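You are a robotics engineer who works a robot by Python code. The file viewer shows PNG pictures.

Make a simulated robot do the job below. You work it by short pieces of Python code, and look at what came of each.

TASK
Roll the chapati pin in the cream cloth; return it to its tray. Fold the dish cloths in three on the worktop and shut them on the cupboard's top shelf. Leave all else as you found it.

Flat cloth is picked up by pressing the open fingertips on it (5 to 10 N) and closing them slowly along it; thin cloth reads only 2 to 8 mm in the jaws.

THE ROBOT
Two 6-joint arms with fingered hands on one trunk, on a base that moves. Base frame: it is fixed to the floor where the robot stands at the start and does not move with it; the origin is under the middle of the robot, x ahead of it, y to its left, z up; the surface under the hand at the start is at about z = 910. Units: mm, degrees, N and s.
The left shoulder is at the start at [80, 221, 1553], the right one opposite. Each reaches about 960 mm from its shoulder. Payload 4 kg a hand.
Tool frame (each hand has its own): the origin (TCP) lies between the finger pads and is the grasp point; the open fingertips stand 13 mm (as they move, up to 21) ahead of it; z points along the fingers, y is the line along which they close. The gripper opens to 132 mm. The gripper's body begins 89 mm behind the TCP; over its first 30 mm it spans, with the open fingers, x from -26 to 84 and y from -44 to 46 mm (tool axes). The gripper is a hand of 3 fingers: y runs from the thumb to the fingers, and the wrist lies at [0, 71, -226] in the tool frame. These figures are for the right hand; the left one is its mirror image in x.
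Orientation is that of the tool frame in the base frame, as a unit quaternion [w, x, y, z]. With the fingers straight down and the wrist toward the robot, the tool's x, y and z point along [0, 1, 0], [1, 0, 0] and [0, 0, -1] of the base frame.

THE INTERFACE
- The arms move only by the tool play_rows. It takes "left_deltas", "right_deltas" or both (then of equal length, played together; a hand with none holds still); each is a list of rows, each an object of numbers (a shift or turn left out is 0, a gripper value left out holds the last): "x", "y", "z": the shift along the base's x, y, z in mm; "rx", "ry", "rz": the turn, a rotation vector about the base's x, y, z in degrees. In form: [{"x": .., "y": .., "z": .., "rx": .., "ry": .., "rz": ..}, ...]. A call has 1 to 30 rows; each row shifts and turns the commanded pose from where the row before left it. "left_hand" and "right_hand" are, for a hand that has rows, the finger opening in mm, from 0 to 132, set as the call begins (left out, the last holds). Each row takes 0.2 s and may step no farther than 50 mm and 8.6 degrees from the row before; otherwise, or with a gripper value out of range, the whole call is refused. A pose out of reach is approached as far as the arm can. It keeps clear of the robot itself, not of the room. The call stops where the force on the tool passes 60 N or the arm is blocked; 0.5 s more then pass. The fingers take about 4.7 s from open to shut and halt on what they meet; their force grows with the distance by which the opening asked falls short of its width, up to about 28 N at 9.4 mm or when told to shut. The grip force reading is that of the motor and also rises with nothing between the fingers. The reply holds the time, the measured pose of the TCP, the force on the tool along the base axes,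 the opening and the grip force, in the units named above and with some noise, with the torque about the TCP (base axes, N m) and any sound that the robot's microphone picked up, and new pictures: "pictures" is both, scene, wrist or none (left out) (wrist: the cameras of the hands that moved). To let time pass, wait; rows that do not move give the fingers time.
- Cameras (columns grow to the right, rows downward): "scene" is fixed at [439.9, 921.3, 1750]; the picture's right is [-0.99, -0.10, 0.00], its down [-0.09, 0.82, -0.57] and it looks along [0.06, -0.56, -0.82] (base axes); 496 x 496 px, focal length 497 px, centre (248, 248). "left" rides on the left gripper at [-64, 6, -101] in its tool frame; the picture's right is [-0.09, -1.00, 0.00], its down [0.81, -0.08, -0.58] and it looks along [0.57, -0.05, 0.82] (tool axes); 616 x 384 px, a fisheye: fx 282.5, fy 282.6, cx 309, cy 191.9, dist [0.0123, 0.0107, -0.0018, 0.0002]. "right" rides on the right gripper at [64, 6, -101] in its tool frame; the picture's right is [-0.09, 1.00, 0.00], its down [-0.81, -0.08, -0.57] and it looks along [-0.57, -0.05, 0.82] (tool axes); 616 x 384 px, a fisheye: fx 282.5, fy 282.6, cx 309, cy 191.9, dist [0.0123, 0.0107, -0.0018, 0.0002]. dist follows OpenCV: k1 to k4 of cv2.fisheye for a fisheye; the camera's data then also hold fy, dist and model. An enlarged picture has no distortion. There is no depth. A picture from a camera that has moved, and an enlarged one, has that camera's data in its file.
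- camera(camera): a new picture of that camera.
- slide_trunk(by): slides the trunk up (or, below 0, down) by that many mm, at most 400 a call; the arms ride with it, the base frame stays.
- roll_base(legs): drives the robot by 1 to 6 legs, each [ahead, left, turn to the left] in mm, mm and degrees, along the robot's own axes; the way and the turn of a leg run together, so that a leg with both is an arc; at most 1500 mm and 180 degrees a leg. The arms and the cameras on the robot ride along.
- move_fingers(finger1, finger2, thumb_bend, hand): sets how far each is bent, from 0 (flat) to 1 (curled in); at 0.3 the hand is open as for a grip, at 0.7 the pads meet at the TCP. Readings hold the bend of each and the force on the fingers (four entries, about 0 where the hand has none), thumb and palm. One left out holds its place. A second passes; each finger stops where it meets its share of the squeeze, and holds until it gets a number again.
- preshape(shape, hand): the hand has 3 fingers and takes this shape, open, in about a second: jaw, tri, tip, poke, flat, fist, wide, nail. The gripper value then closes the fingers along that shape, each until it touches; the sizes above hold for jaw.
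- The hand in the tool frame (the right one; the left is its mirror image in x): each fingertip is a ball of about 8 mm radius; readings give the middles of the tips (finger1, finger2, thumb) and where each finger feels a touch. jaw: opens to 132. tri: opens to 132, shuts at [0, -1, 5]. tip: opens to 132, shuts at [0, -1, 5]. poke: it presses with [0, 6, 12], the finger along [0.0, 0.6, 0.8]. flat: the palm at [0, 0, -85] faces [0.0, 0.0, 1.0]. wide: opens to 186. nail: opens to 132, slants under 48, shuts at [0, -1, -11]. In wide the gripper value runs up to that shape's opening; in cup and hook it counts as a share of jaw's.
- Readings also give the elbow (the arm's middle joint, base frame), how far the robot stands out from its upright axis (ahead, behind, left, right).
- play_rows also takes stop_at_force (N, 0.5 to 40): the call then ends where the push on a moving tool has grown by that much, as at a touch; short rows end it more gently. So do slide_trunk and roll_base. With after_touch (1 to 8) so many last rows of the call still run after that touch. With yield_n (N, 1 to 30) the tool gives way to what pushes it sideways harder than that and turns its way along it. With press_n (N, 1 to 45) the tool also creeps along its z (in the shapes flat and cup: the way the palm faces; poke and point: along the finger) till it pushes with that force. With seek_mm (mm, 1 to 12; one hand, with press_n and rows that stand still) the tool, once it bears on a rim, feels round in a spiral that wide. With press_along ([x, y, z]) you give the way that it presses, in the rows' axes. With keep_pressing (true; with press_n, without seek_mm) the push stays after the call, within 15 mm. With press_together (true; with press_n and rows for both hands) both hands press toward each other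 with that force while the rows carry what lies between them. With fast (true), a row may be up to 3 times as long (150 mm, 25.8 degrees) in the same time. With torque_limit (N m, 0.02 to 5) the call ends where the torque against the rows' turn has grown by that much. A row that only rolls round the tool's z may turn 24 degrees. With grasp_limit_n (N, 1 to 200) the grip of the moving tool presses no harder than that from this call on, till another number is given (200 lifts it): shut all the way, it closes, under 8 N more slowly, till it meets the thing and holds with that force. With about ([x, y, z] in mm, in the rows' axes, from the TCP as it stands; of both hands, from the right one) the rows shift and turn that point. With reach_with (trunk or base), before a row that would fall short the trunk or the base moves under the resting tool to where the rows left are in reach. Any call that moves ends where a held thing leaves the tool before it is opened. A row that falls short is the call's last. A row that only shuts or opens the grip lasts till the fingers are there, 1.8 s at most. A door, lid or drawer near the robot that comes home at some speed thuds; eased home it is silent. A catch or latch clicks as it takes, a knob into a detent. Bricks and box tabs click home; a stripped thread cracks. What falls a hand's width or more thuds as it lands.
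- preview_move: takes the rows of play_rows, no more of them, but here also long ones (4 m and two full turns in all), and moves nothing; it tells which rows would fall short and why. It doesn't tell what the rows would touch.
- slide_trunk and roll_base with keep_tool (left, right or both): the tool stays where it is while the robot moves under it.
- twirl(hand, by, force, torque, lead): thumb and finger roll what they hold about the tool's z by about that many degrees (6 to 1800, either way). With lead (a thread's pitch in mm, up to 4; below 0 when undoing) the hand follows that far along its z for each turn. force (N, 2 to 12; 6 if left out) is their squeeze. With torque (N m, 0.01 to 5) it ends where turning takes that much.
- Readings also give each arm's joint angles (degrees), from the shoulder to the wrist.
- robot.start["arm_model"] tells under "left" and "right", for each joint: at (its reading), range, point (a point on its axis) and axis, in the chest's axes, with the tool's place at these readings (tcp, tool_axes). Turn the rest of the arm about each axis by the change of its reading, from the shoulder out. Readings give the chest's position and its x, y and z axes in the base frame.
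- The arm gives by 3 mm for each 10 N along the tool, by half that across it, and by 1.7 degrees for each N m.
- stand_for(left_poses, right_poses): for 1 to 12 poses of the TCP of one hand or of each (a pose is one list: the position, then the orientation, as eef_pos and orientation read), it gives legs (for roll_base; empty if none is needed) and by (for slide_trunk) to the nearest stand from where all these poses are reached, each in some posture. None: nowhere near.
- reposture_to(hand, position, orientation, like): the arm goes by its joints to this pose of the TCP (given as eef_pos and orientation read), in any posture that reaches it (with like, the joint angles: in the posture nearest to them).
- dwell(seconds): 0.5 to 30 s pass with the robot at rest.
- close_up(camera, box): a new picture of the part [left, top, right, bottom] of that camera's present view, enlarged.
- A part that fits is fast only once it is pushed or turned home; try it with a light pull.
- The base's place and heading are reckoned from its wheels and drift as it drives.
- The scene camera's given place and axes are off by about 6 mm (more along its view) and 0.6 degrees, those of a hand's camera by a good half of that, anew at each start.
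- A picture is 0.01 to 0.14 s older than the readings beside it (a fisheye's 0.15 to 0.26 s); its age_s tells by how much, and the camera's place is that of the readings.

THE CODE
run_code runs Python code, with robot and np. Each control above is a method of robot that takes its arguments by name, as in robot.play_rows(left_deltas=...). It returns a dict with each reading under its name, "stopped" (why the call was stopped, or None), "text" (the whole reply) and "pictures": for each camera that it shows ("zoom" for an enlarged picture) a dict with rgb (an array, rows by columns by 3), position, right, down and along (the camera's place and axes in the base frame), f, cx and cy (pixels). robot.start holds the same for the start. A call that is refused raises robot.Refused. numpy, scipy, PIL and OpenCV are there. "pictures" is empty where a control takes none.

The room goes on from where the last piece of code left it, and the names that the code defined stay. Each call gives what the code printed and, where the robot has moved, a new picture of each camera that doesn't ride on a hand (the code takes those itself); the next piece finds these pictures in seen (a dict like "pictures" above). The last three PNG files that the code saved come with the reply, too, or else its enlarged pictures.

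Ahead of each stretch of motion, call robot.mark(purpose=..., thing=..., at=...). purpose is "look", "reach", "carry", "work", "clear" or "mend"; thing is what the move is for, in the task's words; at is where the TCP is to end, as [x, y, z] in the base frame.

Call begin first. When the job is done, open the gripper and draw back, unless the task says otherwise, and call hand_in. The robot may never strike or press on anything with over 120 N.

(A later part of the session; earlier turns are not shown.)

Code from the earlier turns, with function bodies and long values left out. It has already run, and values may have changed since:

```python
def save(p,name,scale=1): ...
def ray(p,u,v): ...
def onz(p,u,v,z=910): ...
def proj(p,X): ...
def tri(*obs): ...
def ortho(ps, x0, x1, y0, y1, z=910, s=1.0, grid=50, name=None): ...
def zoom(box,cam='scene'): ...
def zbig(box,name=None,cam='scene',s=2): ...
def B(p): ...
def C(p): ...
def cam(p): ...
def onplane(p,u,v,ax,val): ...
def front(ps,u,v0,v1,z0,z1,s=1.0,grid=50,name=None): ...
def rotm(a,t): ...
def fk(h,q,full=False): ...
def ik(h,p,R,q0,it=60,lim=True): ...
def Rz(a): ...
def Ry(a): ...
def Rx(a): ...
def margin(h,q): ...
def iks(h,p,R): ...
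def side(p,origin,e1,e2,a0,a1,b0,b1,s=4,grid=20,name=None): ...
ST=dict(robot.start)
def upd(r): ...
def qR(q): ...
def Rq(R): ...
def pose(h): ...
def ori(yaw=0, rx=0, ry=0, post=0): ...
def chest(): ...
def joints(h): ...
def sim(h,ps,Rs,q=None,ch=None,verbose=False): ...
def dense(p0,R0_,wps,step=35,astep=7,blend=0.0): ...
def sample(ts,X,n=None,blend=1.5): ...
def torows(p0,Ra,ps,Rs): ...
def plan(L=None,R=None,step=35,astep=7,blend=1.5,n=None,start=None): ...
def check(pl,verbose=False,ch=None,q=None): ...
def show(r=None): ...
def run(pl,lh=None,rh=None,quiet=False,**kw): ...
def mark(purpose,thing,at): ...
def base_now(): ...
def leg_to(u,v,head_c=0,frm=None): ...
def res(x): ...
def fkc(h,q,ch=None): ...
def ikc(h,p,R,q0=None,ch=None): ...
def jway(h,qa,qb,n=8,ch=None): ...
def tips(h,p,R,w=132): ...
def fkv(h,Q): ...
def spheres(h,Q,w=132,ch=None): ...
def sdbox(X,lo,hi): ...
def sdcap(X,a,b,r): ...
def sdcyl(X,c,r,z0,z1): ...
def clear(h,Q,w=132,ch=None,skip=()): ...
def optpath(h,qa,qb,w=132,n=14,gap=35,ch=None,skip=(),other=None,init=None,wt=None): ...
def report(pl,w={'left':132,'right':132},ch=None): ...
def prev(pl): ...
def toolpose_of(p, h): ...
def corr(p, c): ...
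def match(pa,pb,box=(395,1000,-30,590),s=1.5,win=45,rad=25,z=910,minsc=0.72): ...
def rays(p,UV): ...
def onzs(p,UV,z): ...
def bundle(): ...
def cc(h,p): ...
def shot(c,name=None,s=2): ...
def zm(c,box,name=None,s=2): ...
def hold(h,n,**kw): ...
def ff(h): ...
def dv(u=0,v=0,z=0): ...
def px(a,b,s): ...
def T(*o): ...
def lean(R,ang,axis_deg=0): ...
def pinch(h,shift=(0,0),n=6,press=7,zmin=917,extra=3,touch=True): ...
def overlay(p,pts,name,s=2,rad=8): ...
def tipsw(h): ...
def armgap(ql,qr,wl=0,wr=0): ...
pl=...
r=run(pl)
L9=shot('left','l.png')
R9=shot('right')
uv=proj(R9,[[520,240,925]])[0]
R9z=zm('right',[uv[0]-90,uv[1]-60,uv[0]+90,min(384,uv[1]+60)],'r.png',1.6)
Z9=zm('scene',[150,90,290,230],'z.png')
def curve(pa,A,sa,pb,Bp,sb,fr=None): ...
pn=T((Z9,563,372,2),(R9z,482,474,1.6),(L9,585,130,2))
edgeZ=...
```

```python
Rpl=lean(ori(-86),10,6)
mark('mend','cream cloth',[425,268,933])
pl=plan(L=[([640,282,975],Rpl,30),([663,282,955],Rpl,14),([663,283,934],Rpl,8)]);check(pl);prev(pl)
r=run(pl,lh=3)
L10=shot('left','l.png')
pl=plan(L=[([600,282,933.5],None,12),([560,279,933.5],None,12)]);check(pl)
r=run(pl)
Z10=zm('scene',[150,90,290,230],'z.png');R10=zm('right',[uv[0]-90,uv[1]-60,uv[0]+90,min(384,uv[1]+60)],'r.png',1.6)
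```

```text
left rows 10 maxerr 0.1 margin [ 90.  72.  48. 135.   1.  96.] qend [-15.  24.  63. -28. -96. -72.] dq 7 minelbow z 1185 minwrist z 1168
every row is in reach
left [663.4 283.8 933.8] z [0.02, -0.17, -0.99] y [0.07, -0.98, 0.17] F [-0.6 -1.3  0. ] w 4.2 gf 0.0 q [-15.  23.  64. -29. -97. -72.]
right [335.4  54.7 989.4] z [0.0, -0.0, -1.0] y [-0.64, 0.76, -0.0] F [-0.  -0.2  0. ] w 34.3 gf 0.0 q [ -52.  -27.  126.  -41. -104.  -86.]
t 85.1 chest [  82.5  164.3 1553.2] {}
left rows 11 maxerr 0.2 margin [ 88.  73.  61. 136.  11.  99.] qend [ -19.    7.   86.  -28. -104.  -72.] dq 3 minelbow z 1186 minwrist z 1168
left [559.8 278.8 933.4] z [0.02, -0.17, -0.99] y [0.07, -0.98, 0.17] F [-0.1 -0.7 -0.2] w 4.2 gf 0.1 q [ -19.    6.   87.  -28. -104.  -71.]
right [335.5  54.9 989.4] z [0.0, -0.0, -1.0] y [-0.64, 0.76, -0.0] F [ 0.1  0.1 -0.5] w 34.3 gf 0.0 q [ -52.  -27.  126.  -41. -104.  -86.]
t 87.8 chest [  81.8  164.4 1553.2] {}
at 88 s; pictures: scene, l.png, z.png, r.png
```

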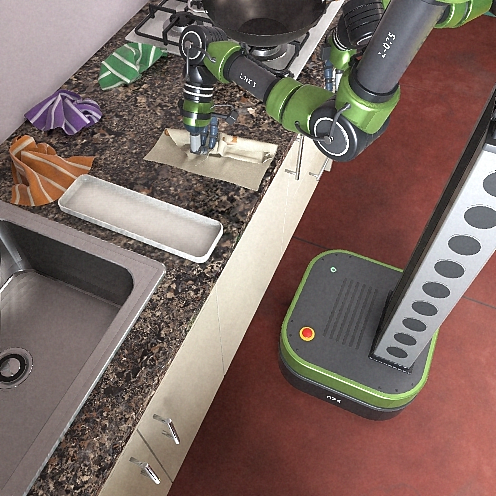

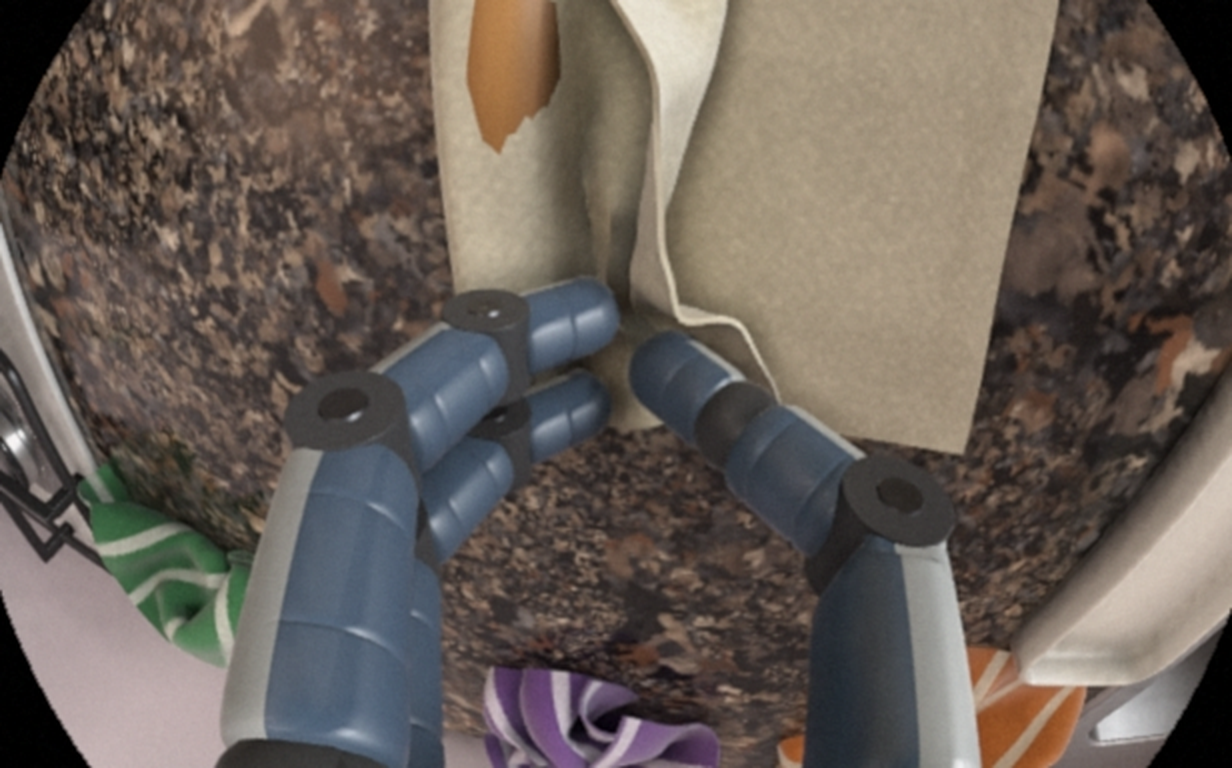

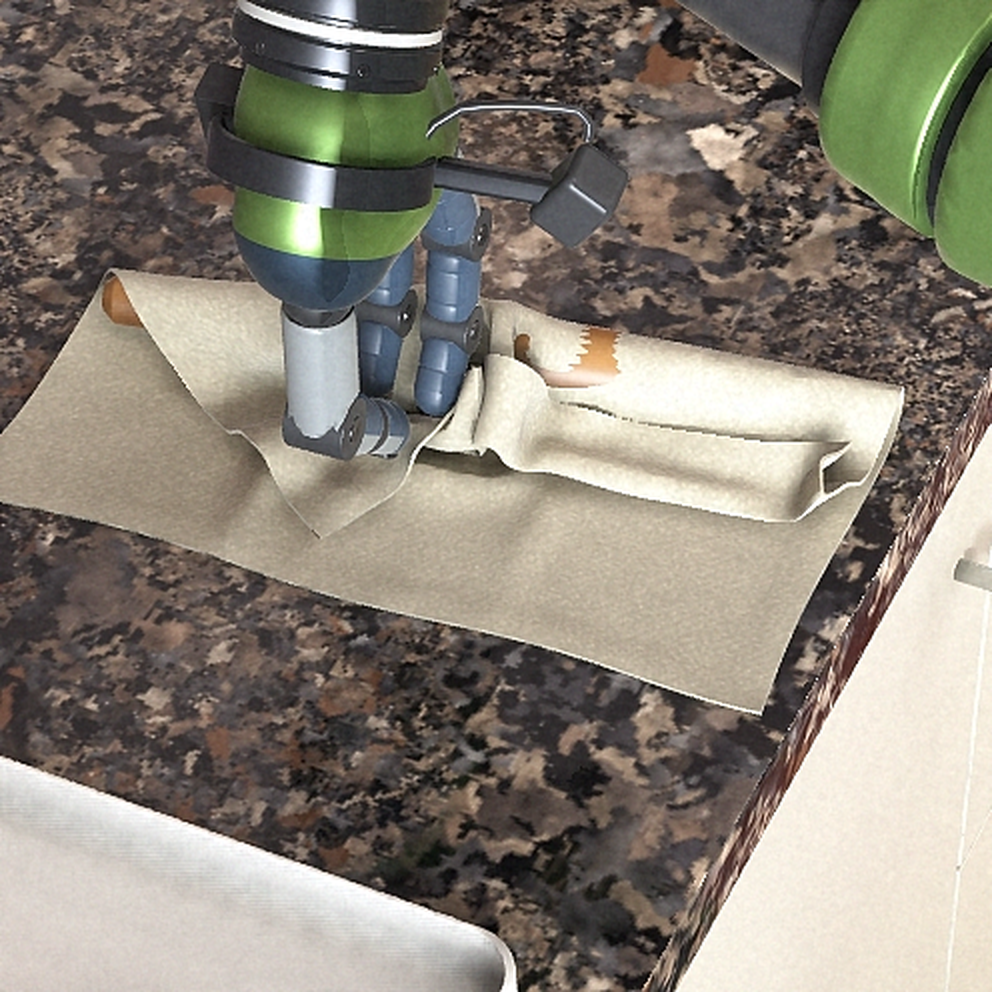

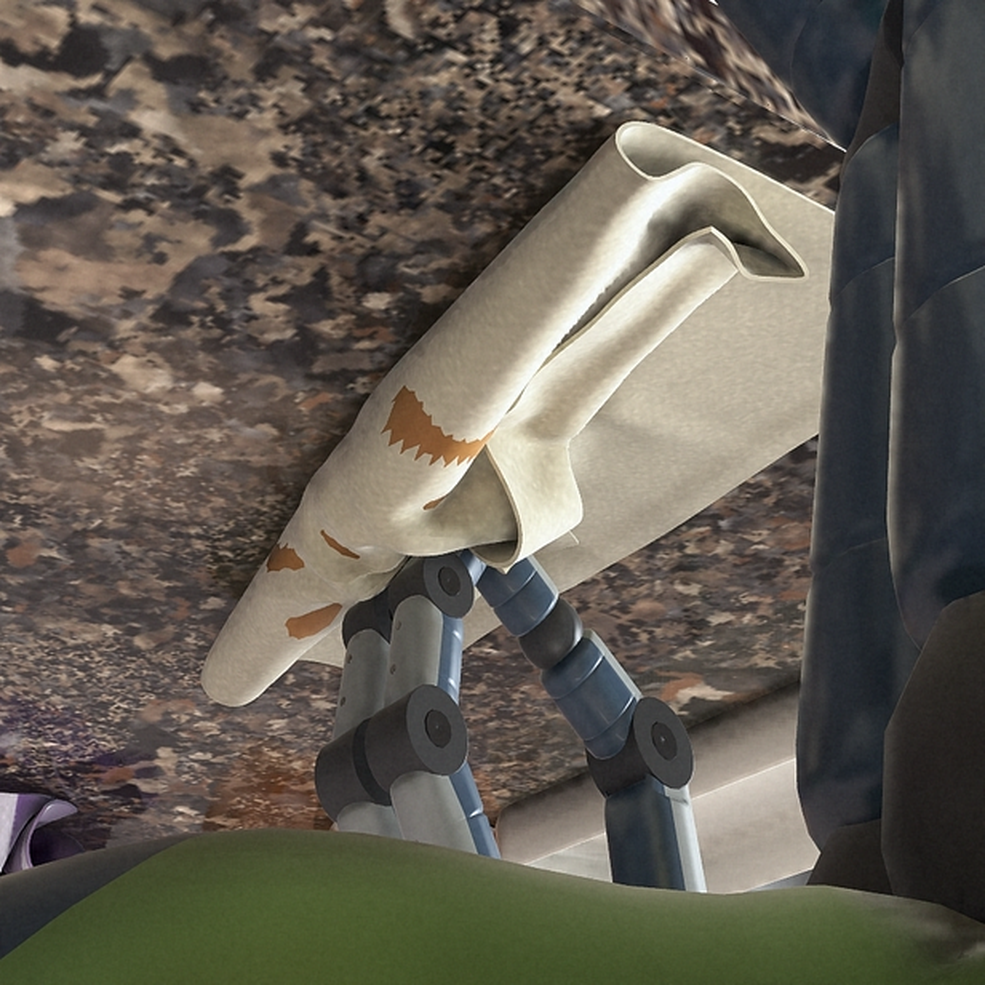

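```python
mark('mend','cream cloth',[660,290,933])
pl=plan(L=[([610,287,933],None,12),([658,288,933],None,12)]);check(pl)
r=run(pl)
L10=shot('left','l.png');Z10=zm('scene',[150,90,290,230],'z.png');R10=zm('right',[uv[0]-90,uv[1]-60,uv[0]+90,min(384,uv[1]+60)],'r.png',1.6)
```

```text
left rows 10 maxerr 0.2 margin [ 88.  73.  61. 135.  11.  99.] qend [-14.  23.  65. -29. -96. -73.] dq 3 minelbow z 1187 minwrist z 1167
left [658.  288.1 933.5] z [0.02, -0.17, -0.99] y [0.07, -0.98, 0.17] F [-0.9 -0.9 -0.6] w 4.2 gf 0.1 q [-15.  22.  66. -29. -97. -73.]
right [335.5  54.8 989.4] z [0.0, -0.0, -1.0] y [-0.64, 0.76, -0.0] F [-0.1 -0.1 -0.7] w 34.3 gf 0.1 q [ -52.  -27.  126.  -41. -104.  -86.]
t 90.1 chest [  82.7  164.3 1553.2] {}
at 90 s; pictures: scene, l.png, z.png, r.png
```

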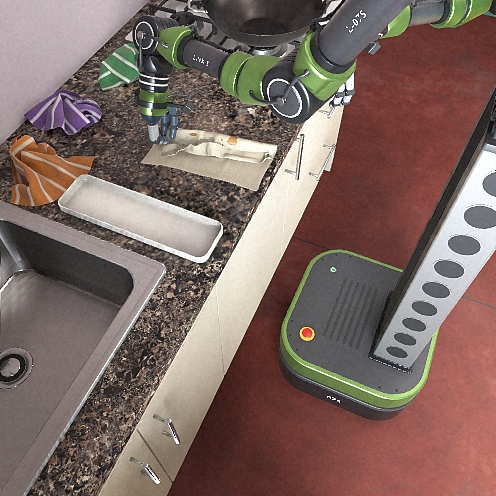

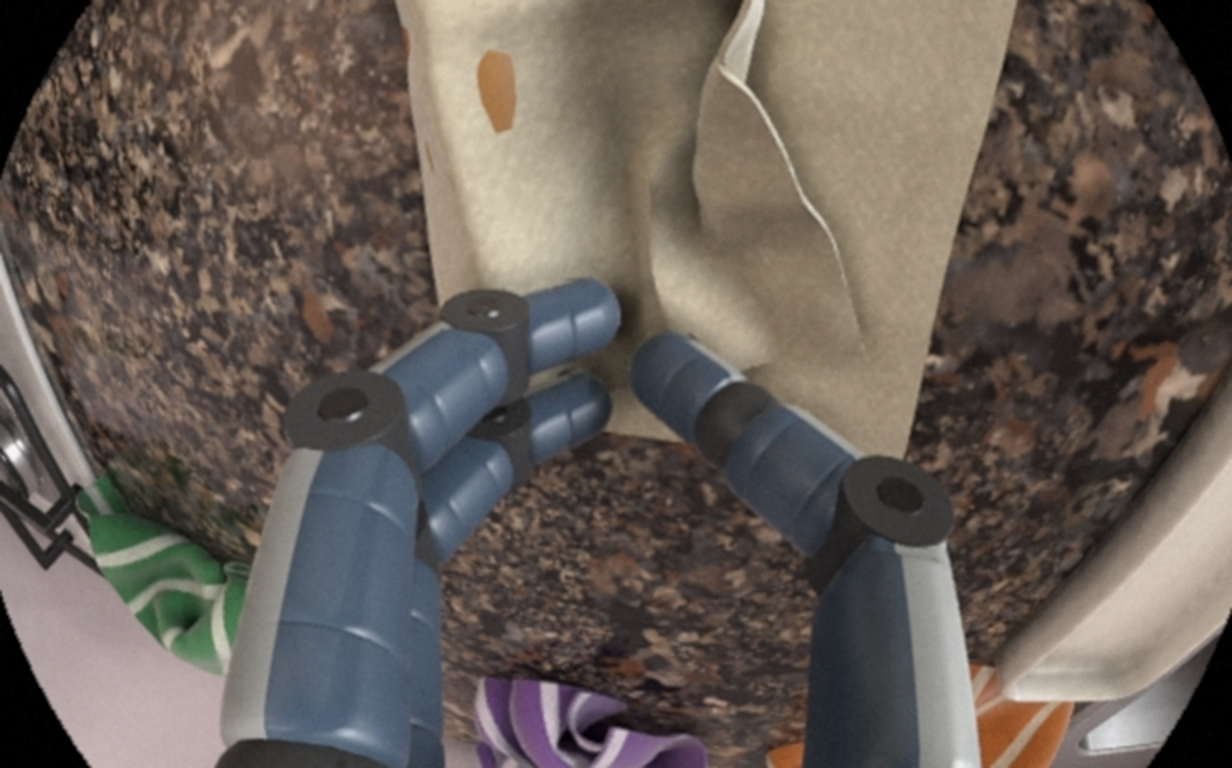

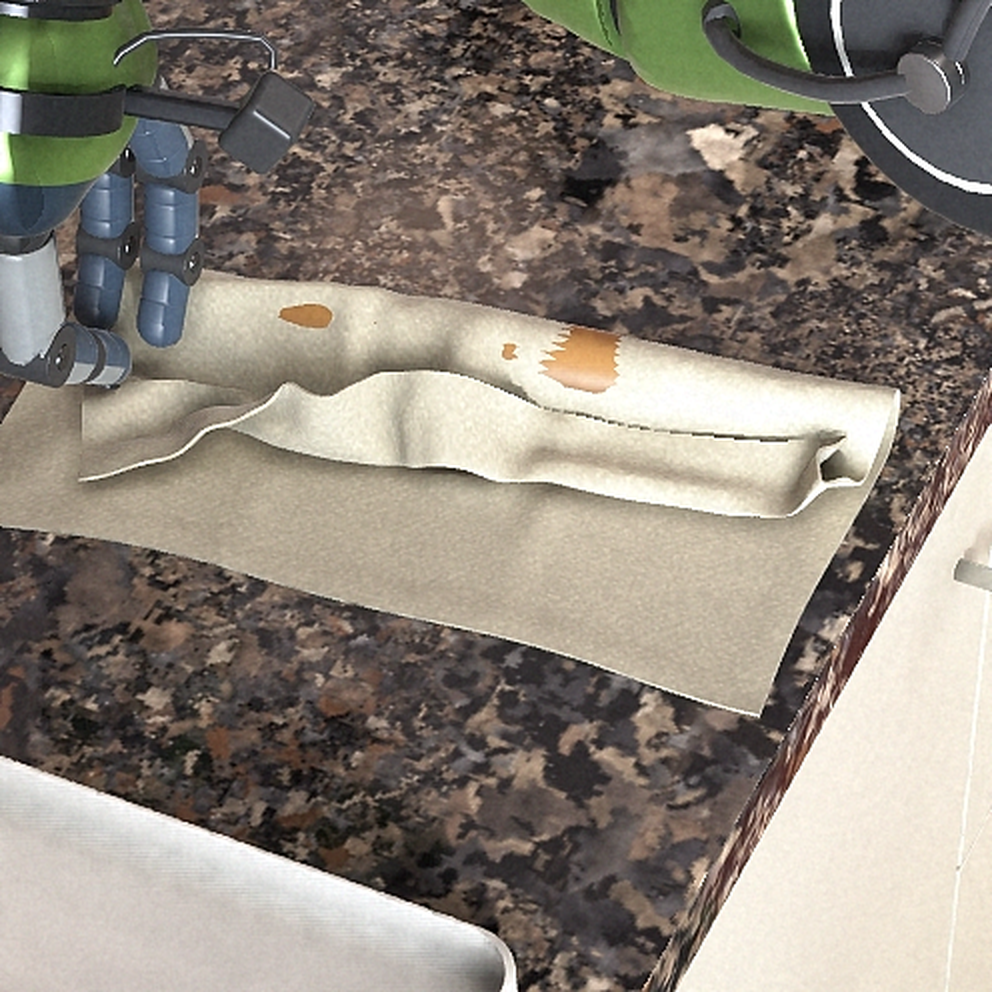

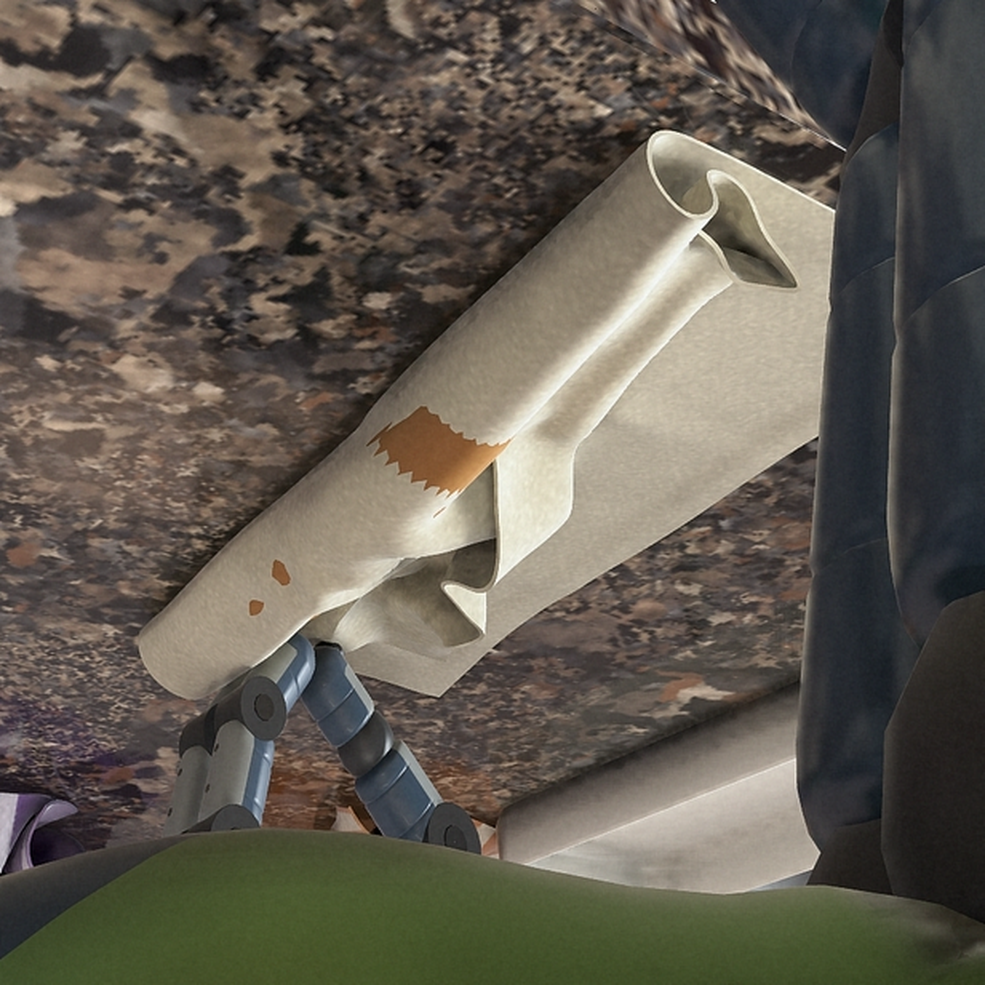

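```python
Rt=lean(ori(-80),36,10)
mark('mend','cream cloth',[460,240,965])
pl=plan(L=[([658,288,975],None,14),([560,270,990],lean(ori(-83),25,10),35),([455,240,975],Rt,30)]);check(pl);report(pl,{'left':30,'right':34});prev(pl)
r=run(pl,lh=30)
L11=shot('left','l.png');Z11=zm('scene',[150,90,290,230],'z.png');R11=zm('right',[uv[0]-90,uv[1]-60,uv[0]+90,min(384,uv[1]+60)],'r.png',1.6)
print(tipsw('left'))
```

```text
left rows 12 maxerr 0.1 margin [ 93.  52.  34. 135.   8.  96.] qend [ -14.  -14.  113.   -4. -101.  -67.] dq 9 minelbow z 1177 minwrist z 1172
left {'counter': 10, 'wall': 286, 'wok': 202, 'wokh': 413, 'wokl': 246, 'hob': 257, 'tray': 123}
arm-arm 87 (np.int64(0), np.int64(12), np.int64(8))
every row is in reach
left [454.6 239.8 974.9] z [0.1, -0.57, -0.81] y [0.13, -0.8, 0.58] F [-0.9 -2.2 -1.5] w 31.6 gf 0.1 q [ -15.  -14.  114.   -4. -101.  -66.]
right [335.2  55.1 989.5] z [0.0, -0.0, -1.0] y [-0.64, 0.76, -0.0] F [-0.2  0.2 -0.5] w 34.3 gf 0.0 q [ -52.  -27.  125.  -41. -104.  -86.]
t 93.1 chest [  81.1  164.6 1553.2] {}
[[446.6 216.1 984.1]
 [470.2 220.7 984.4]
 [451.8 257.1 956.8]]
at 93 s; pictures: scene, l.png, z.png, r.png
```

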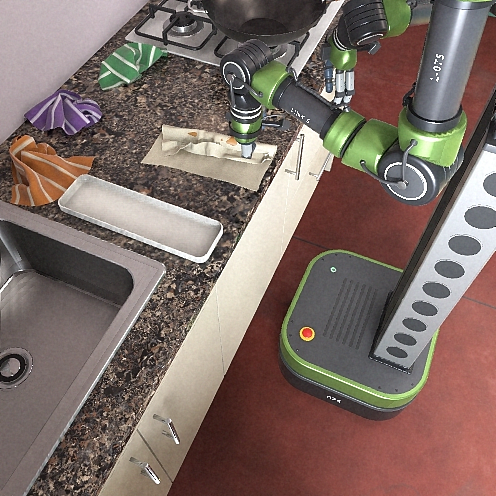

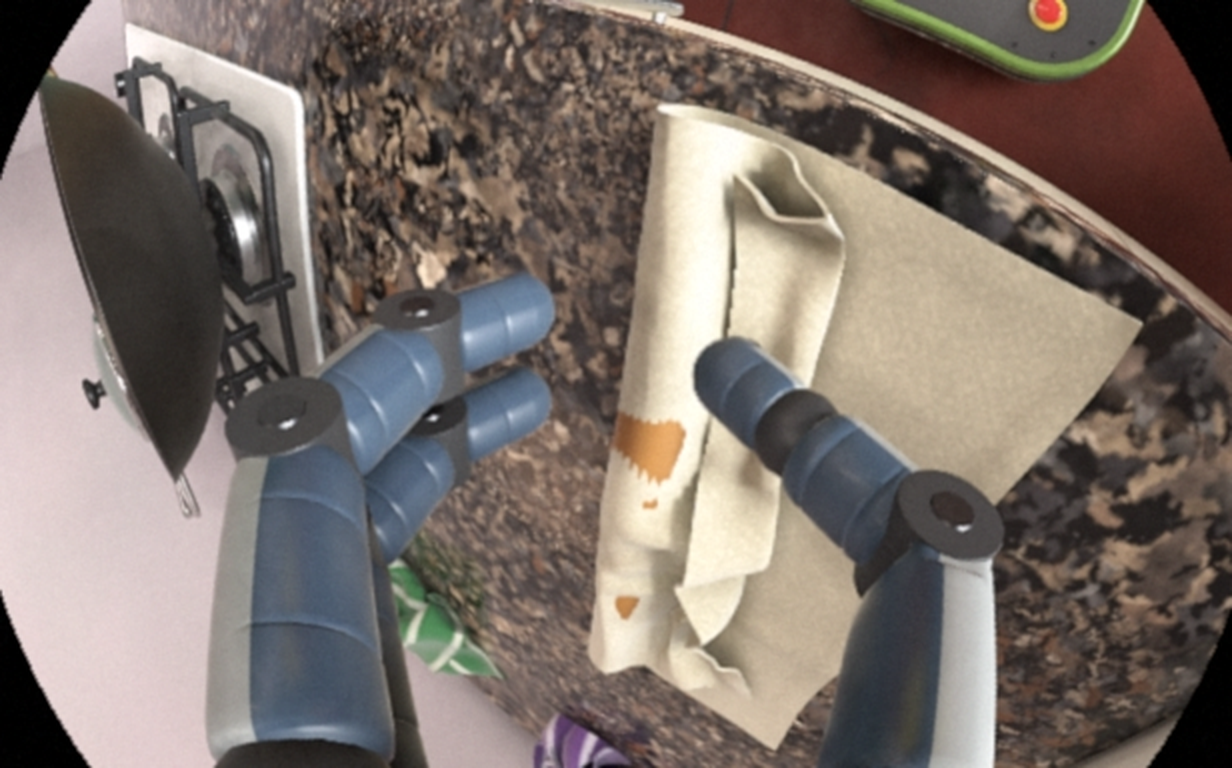

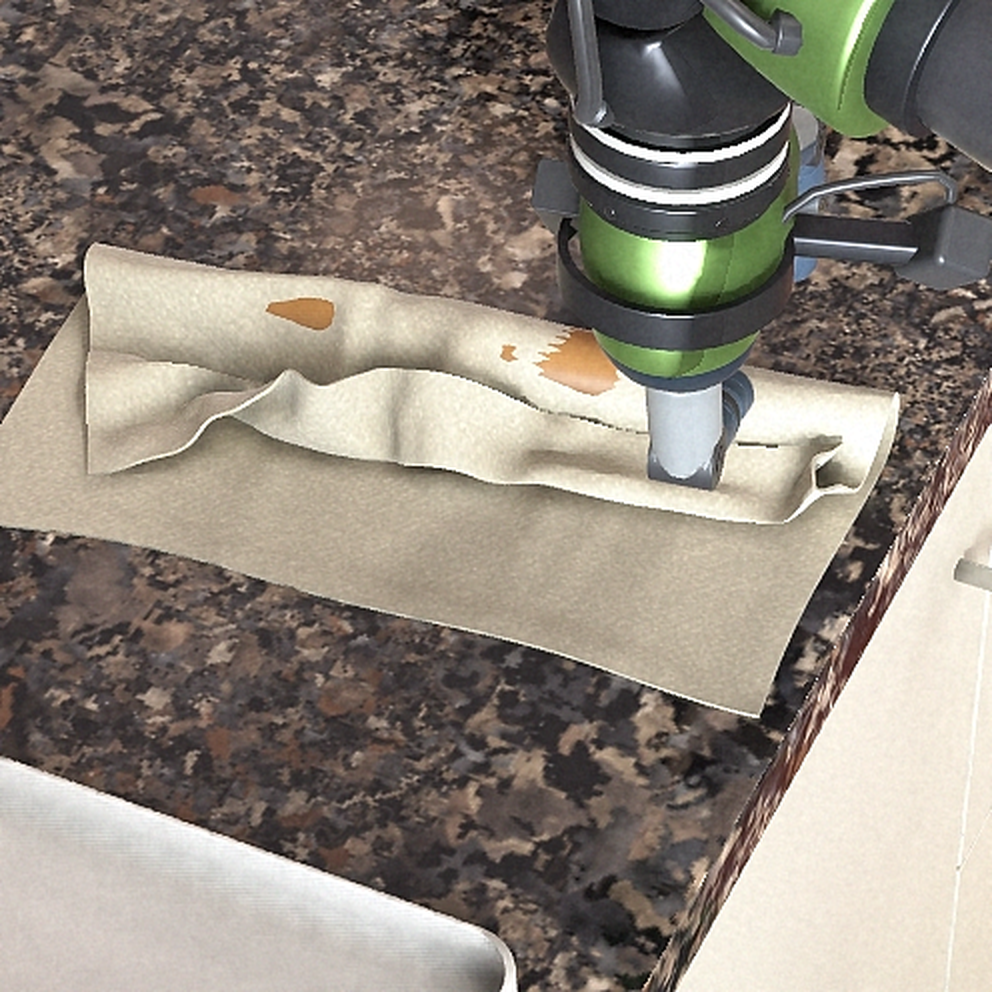

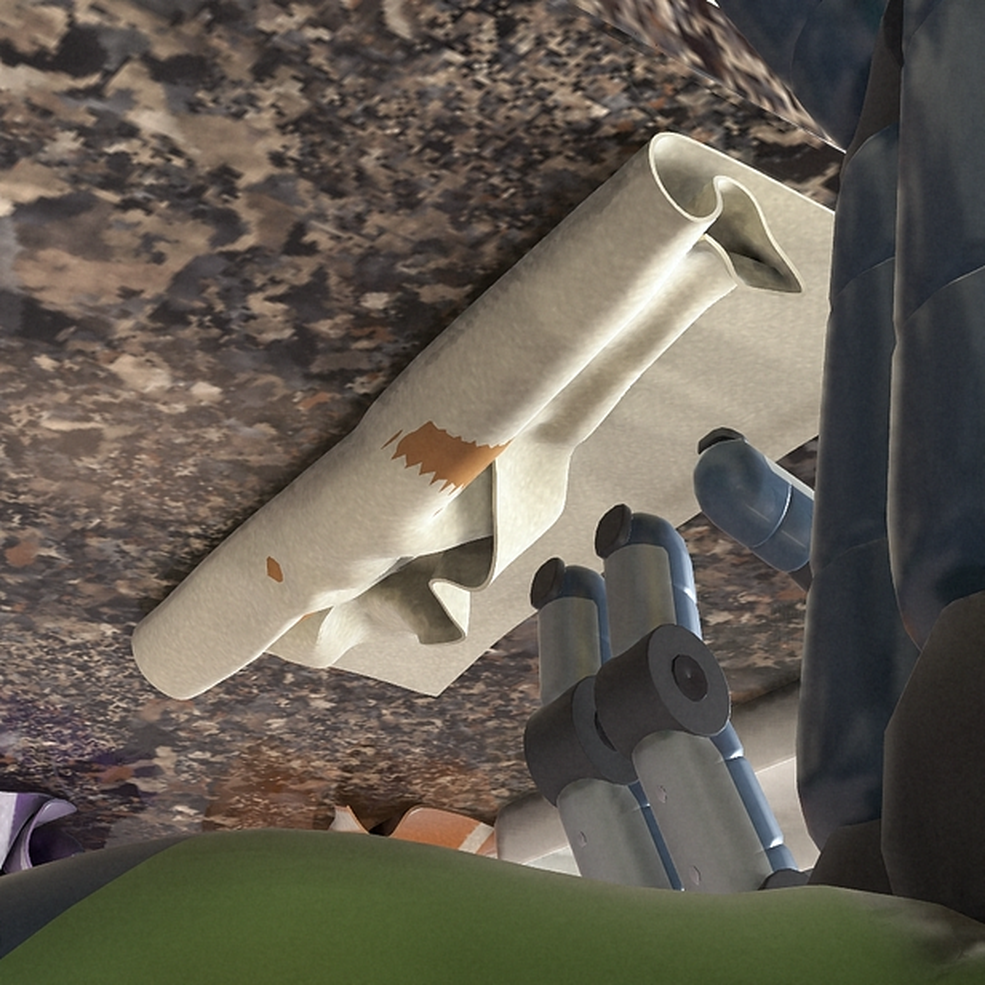

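```python
print('near corner',T((L11,733,174,2),(Z11,841,436,2),(R11,703,235,1.6)))
print('crease end',T((L11,845,240,2),(Z11,785,523,2),(R11,802,291,1.6)))
print('patch',T((L11,650,445,2),(Z11,578,360,2),(R11,450,455,1.6)),T((L11,626,606,2),(Z11,303,313,2)))
print('tail',T((L11,1142,323,2),(Z11,759,716,2)),T((L11,776,749,2),(R11,438,696,1.6)))
print('far corner',T((L11,750,696,2),(Z11,90,473,2),(R11,421,641,1.6)))
Z10e=[(290,370),(325,385),(380,368),(440,372),(500,390),(550,412),(620,428),(720,442),(841,436)]
curve(L11,[(734,230),(732,290),(727,335),(708,430),(695,500),(685,580)],2,Z11,Z10e,2)
curve(L11,[(835,300),(815,365),(778,500),(772,565)],2,Z11,[(240,420),(330,460),(420,465),(500,483),(560,486),(660,510),(785,523)],2)
ortho([L11],390,600,180,350,z=922,s=4.5,grid=20,name='o.png');
```

```text
near corner (array([420.4, 229.5, 928.1]), array([2.2, 1.8, 0.8]))
crease end (array([423.6, 264.9, 924.7]), array([2.2, 1.8, 1.5]))
patch (array([512.7, 235.8, 933.1]), array([2.7, 1.3, 3.1])) (array([601.9, 256. , 935.2]), array([0.8, 0.8]))
tail (array([401.9, 337.8, 915.3]), array([0.1, 0.1])) (array([679. , 369. , 913.3]), array([1.9, 1.9]))
far corner (array([642.5, 331.7, 914.7]), array([2.2, 0.2, 2. ]))
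(734, 230) [430.2 238.8 934.1] 0.0 
(732, 290) [447.9 242.5 929. ] 0.0 
(727, 335) [462.5 245.3 926.1] 0.1 
(708, 430) [497.2 251.7 925.2] 0.0 
(695, 500) [519.1 259.9 933.2] 0.1 
(685, 580) [539.3 272.5 947.6] 0.1 
(835, 300) [439.5 267.1 920. ] 0.0 
(815, 365) [461.8 270.3 916.6] 0.1 
(778, 500) [510.4 282.6 920. ] 0.0 
(772, 565) [529.8 294.  928. ] 0.0
at 93 s; pictures: o.png
```

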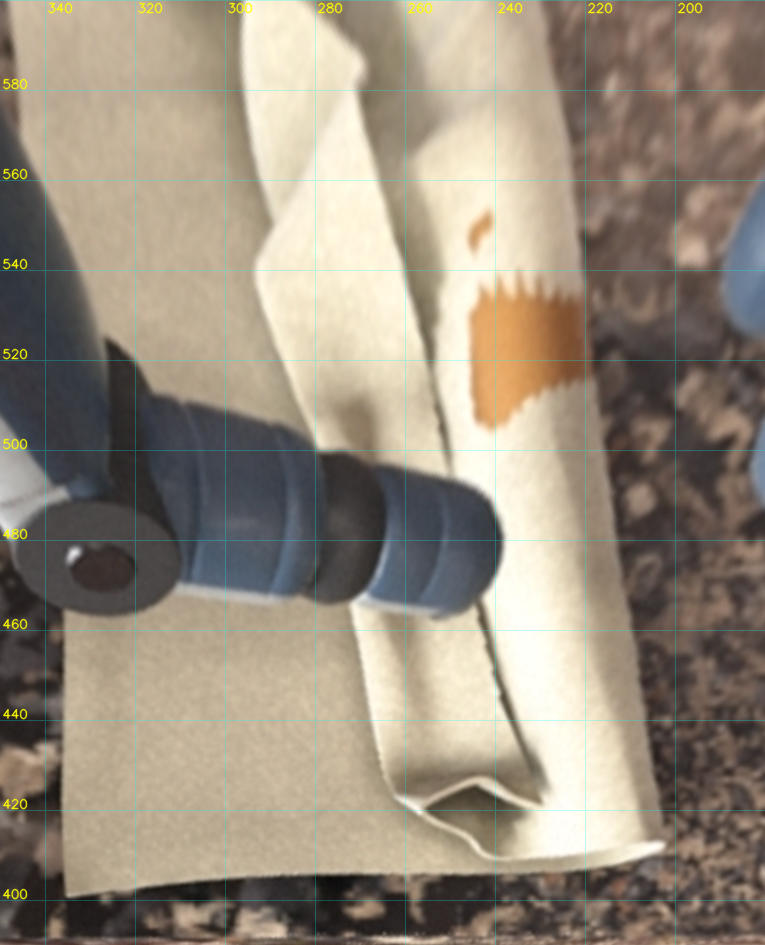

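```python
off=tipsw('left')[2]-pose('left')[0]
mark('mend','cream cloth',np.array([449,308,926])-off)
pl=plan(L=[(np.array([460,251,938])-off,None,12),(np.array([460,251,926])-off,None,5)],blend=1);r=run(pl,quiet=True);print(tipsw('left')[2],C(ST['left_wrist_force']))
pl=plan(L=[(np.array([449,306,925.5])-off,None,9)],blend=1);r=run(pl)
L12=shot('left','l.png');Z12=zm('scene',[150,90,290,230],'z.png');R12=zm('right',[uv[0]-90,uv[1]-60,uv[0]+90,min(384,uv[1]+60)],'r.png',1.6)
```

```text
[459.9 251.3 926. ] [-1.5 -2.4 -0.8]
left [451.8 288.4 943.5] z [0.1, -0.57, -0.81] y [0.13, -0.8, 0.58] F [-1.2 -2.9 -1.7] w 31.6 gf 0.0 q [ -5. -16. 110.  -4. -95. -75.]
right [335.1  55.  989.5] z [0.0, -0.0, -1.0] y [-0.64, 0.76, -0.0] F [ 0.1  0.7 -0.4] w 34.3 gf 0.0 q [ -52.  -27.  125.  -41. -104.  -86.]
t 96.8 chest [  80.9  164.8 1553.2] {}
at 97 s; pictures: scene, l.png, z.png, r.png
```

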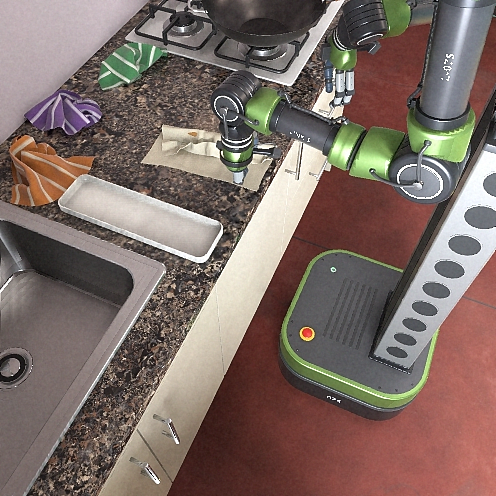

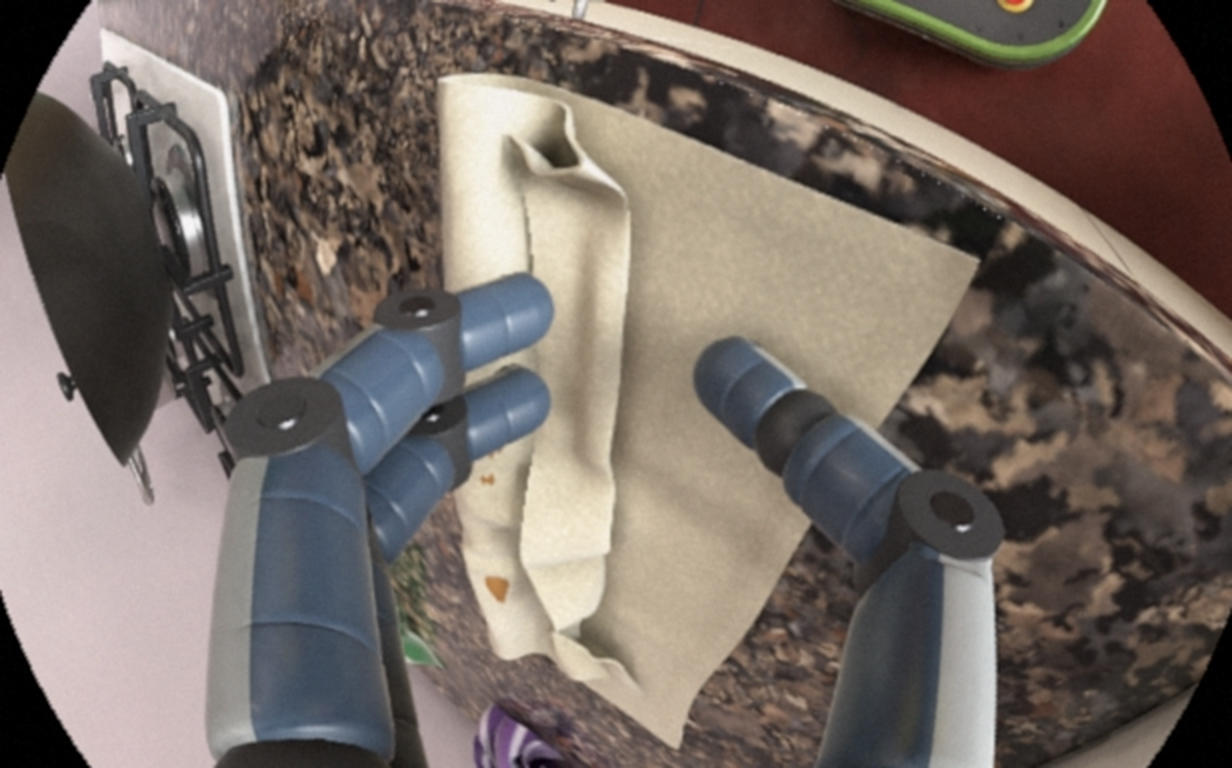

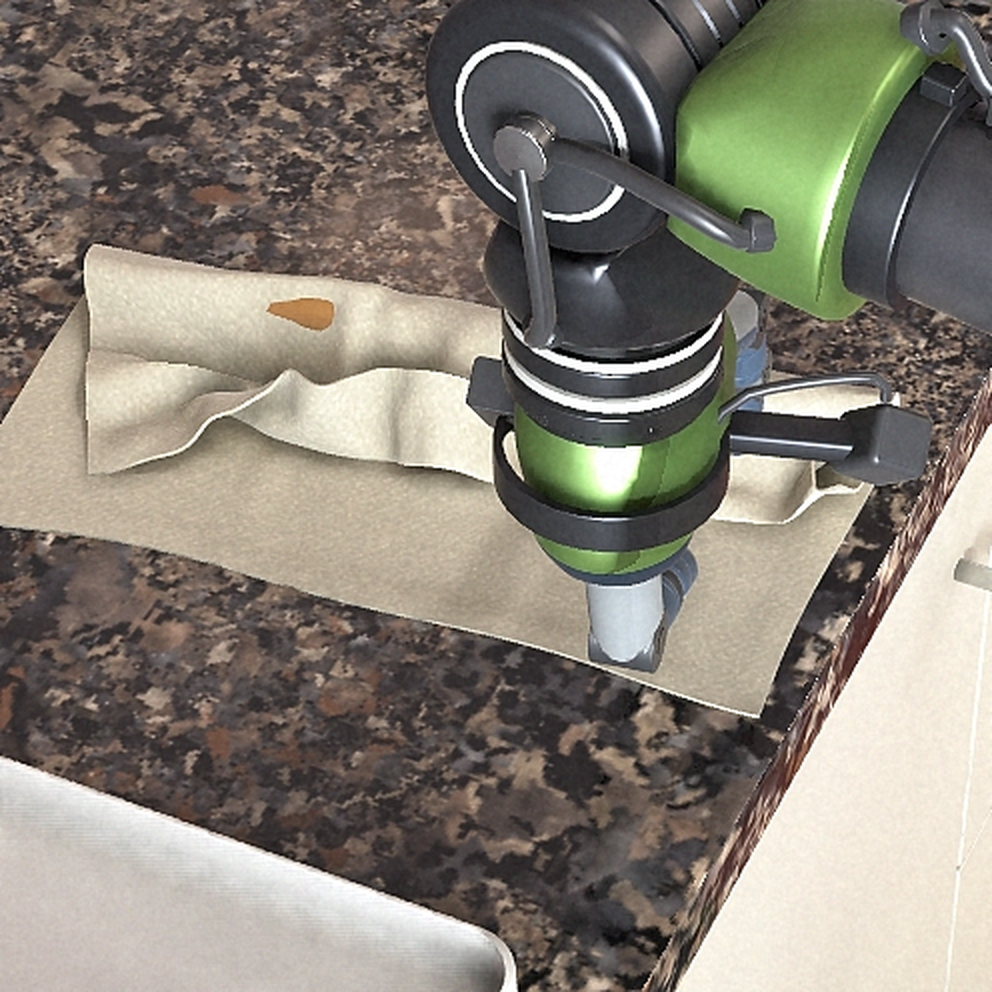

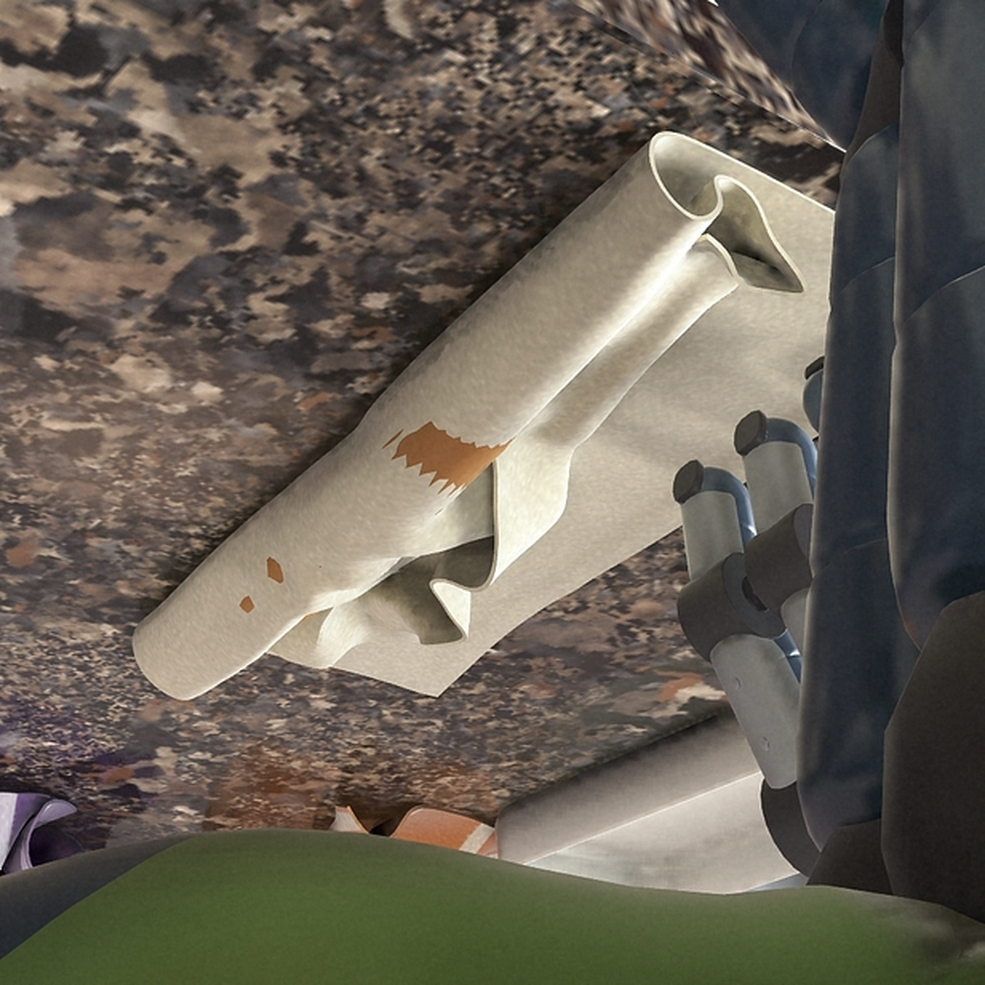

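```python
AX=11.0
nvec=np.array([-np.sin(np.radians(AX)),np.cos(np.radians(AX)),0]);avec=np.array([np.cos(np.radians(AX)),np.sin(np.radians(AX)),0])
PC=np.array([558,246,928.])
Rr=lean(ori(-90+AX),80,AX)
for d in(-70,0,100,200):
    p=PC+nvec*d+[0,0,50];q,e=ikc('left',p,Rr);print(d,np.round(q),round(e,1),{k:int(v.min()) for k,v in clear('left',q,30).items() if k in('counter','tray')},armgap(q,joints('right'),30,34))
mark('reach','chapati pin',PC+[0,0,75]-nvec*10)
pl=plan(L=[([470,285,975],lean(ori(-80),45,10),16),(PC+[0,0,80]-nvec*10,Rr,25)]);check(pl);prev(pl)
r=run(pl)
r=upd(robot.preshape(shape='flat',hand='left'));ff('left');print(tipsw('left'))
L13=shot('left','l.png');Z13=zm('scene',[120,70,300,250],'z.png');R13=zm('right',[uv[0]-110,uv[1]-50,uv[0]+110,384],'r.png',1.6)
```

```text
-70 [ -0.   1.  80.  41. -76. -88.] 0.0 {'counter': 26, 'tray': 99} (141, (np.int64(8), np.int64(12)))
0 [ 10.  -0.  81.  40. -83. -96.] 0.0 {'counter': 26, 'tray': 64} (150, (np.int64(8), np.int64(12)))
100 [  26.    2.   79.   38.  -92. -107.] 0.0 {'counter': 26, 'tray': 17} (162, (np.int64(8), np.int64(12)))
200 [  39.    8.   71.   35.  -99. -119.] 0.2 {'counter': 26, 'tray': 1} (189, (np.int64(8), np.int64(12)))
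left rows 9 maxerr 0.0 margin [ 98.  51.  37. 124.  19.  81.] qend [  9.  -1.  87.  40. -86. -91.] dq 7 minelbow z 1177 minwrist z 1117
every row is in reach
left [ 560.3  236.6 1007.7] z [0.19, -0.97, -0.17] y [0.03, -0.17, 0.99] F [-2.5 -5.  -2.6] w 31.6 gf 0.0 q [  9.  -2.  88.  40. -86. -91.]
right [335.3  55.2 989.4] z [0.0, -0.0, -1.0] y [-0.64, 0.76, -0.0] F [-0.3  0.2 -0.4] w 34.3 gf 0.2 q [ -52.  -27.  126.  -41. -104.  -86.]
t 99.2 chest [  81.5  164.9 1553.2] {}
left ff [0.1, 0.0, 0.1, 0.0, 0.0, 0.1] tips [[-12.1, 23.3, 16.6], [12.3, 23.6, 16.3], [-0.6, 22.0, 2.4]] bend [0.57, 0.56, 0.0]
[[ 552.   214.3 1027.5]
 [ 575.9  219.2 1027.8]
 [ 560.6  230.5 1028.7]]
at 100 s; pictures: scene, l.png, z.png, r.png
```

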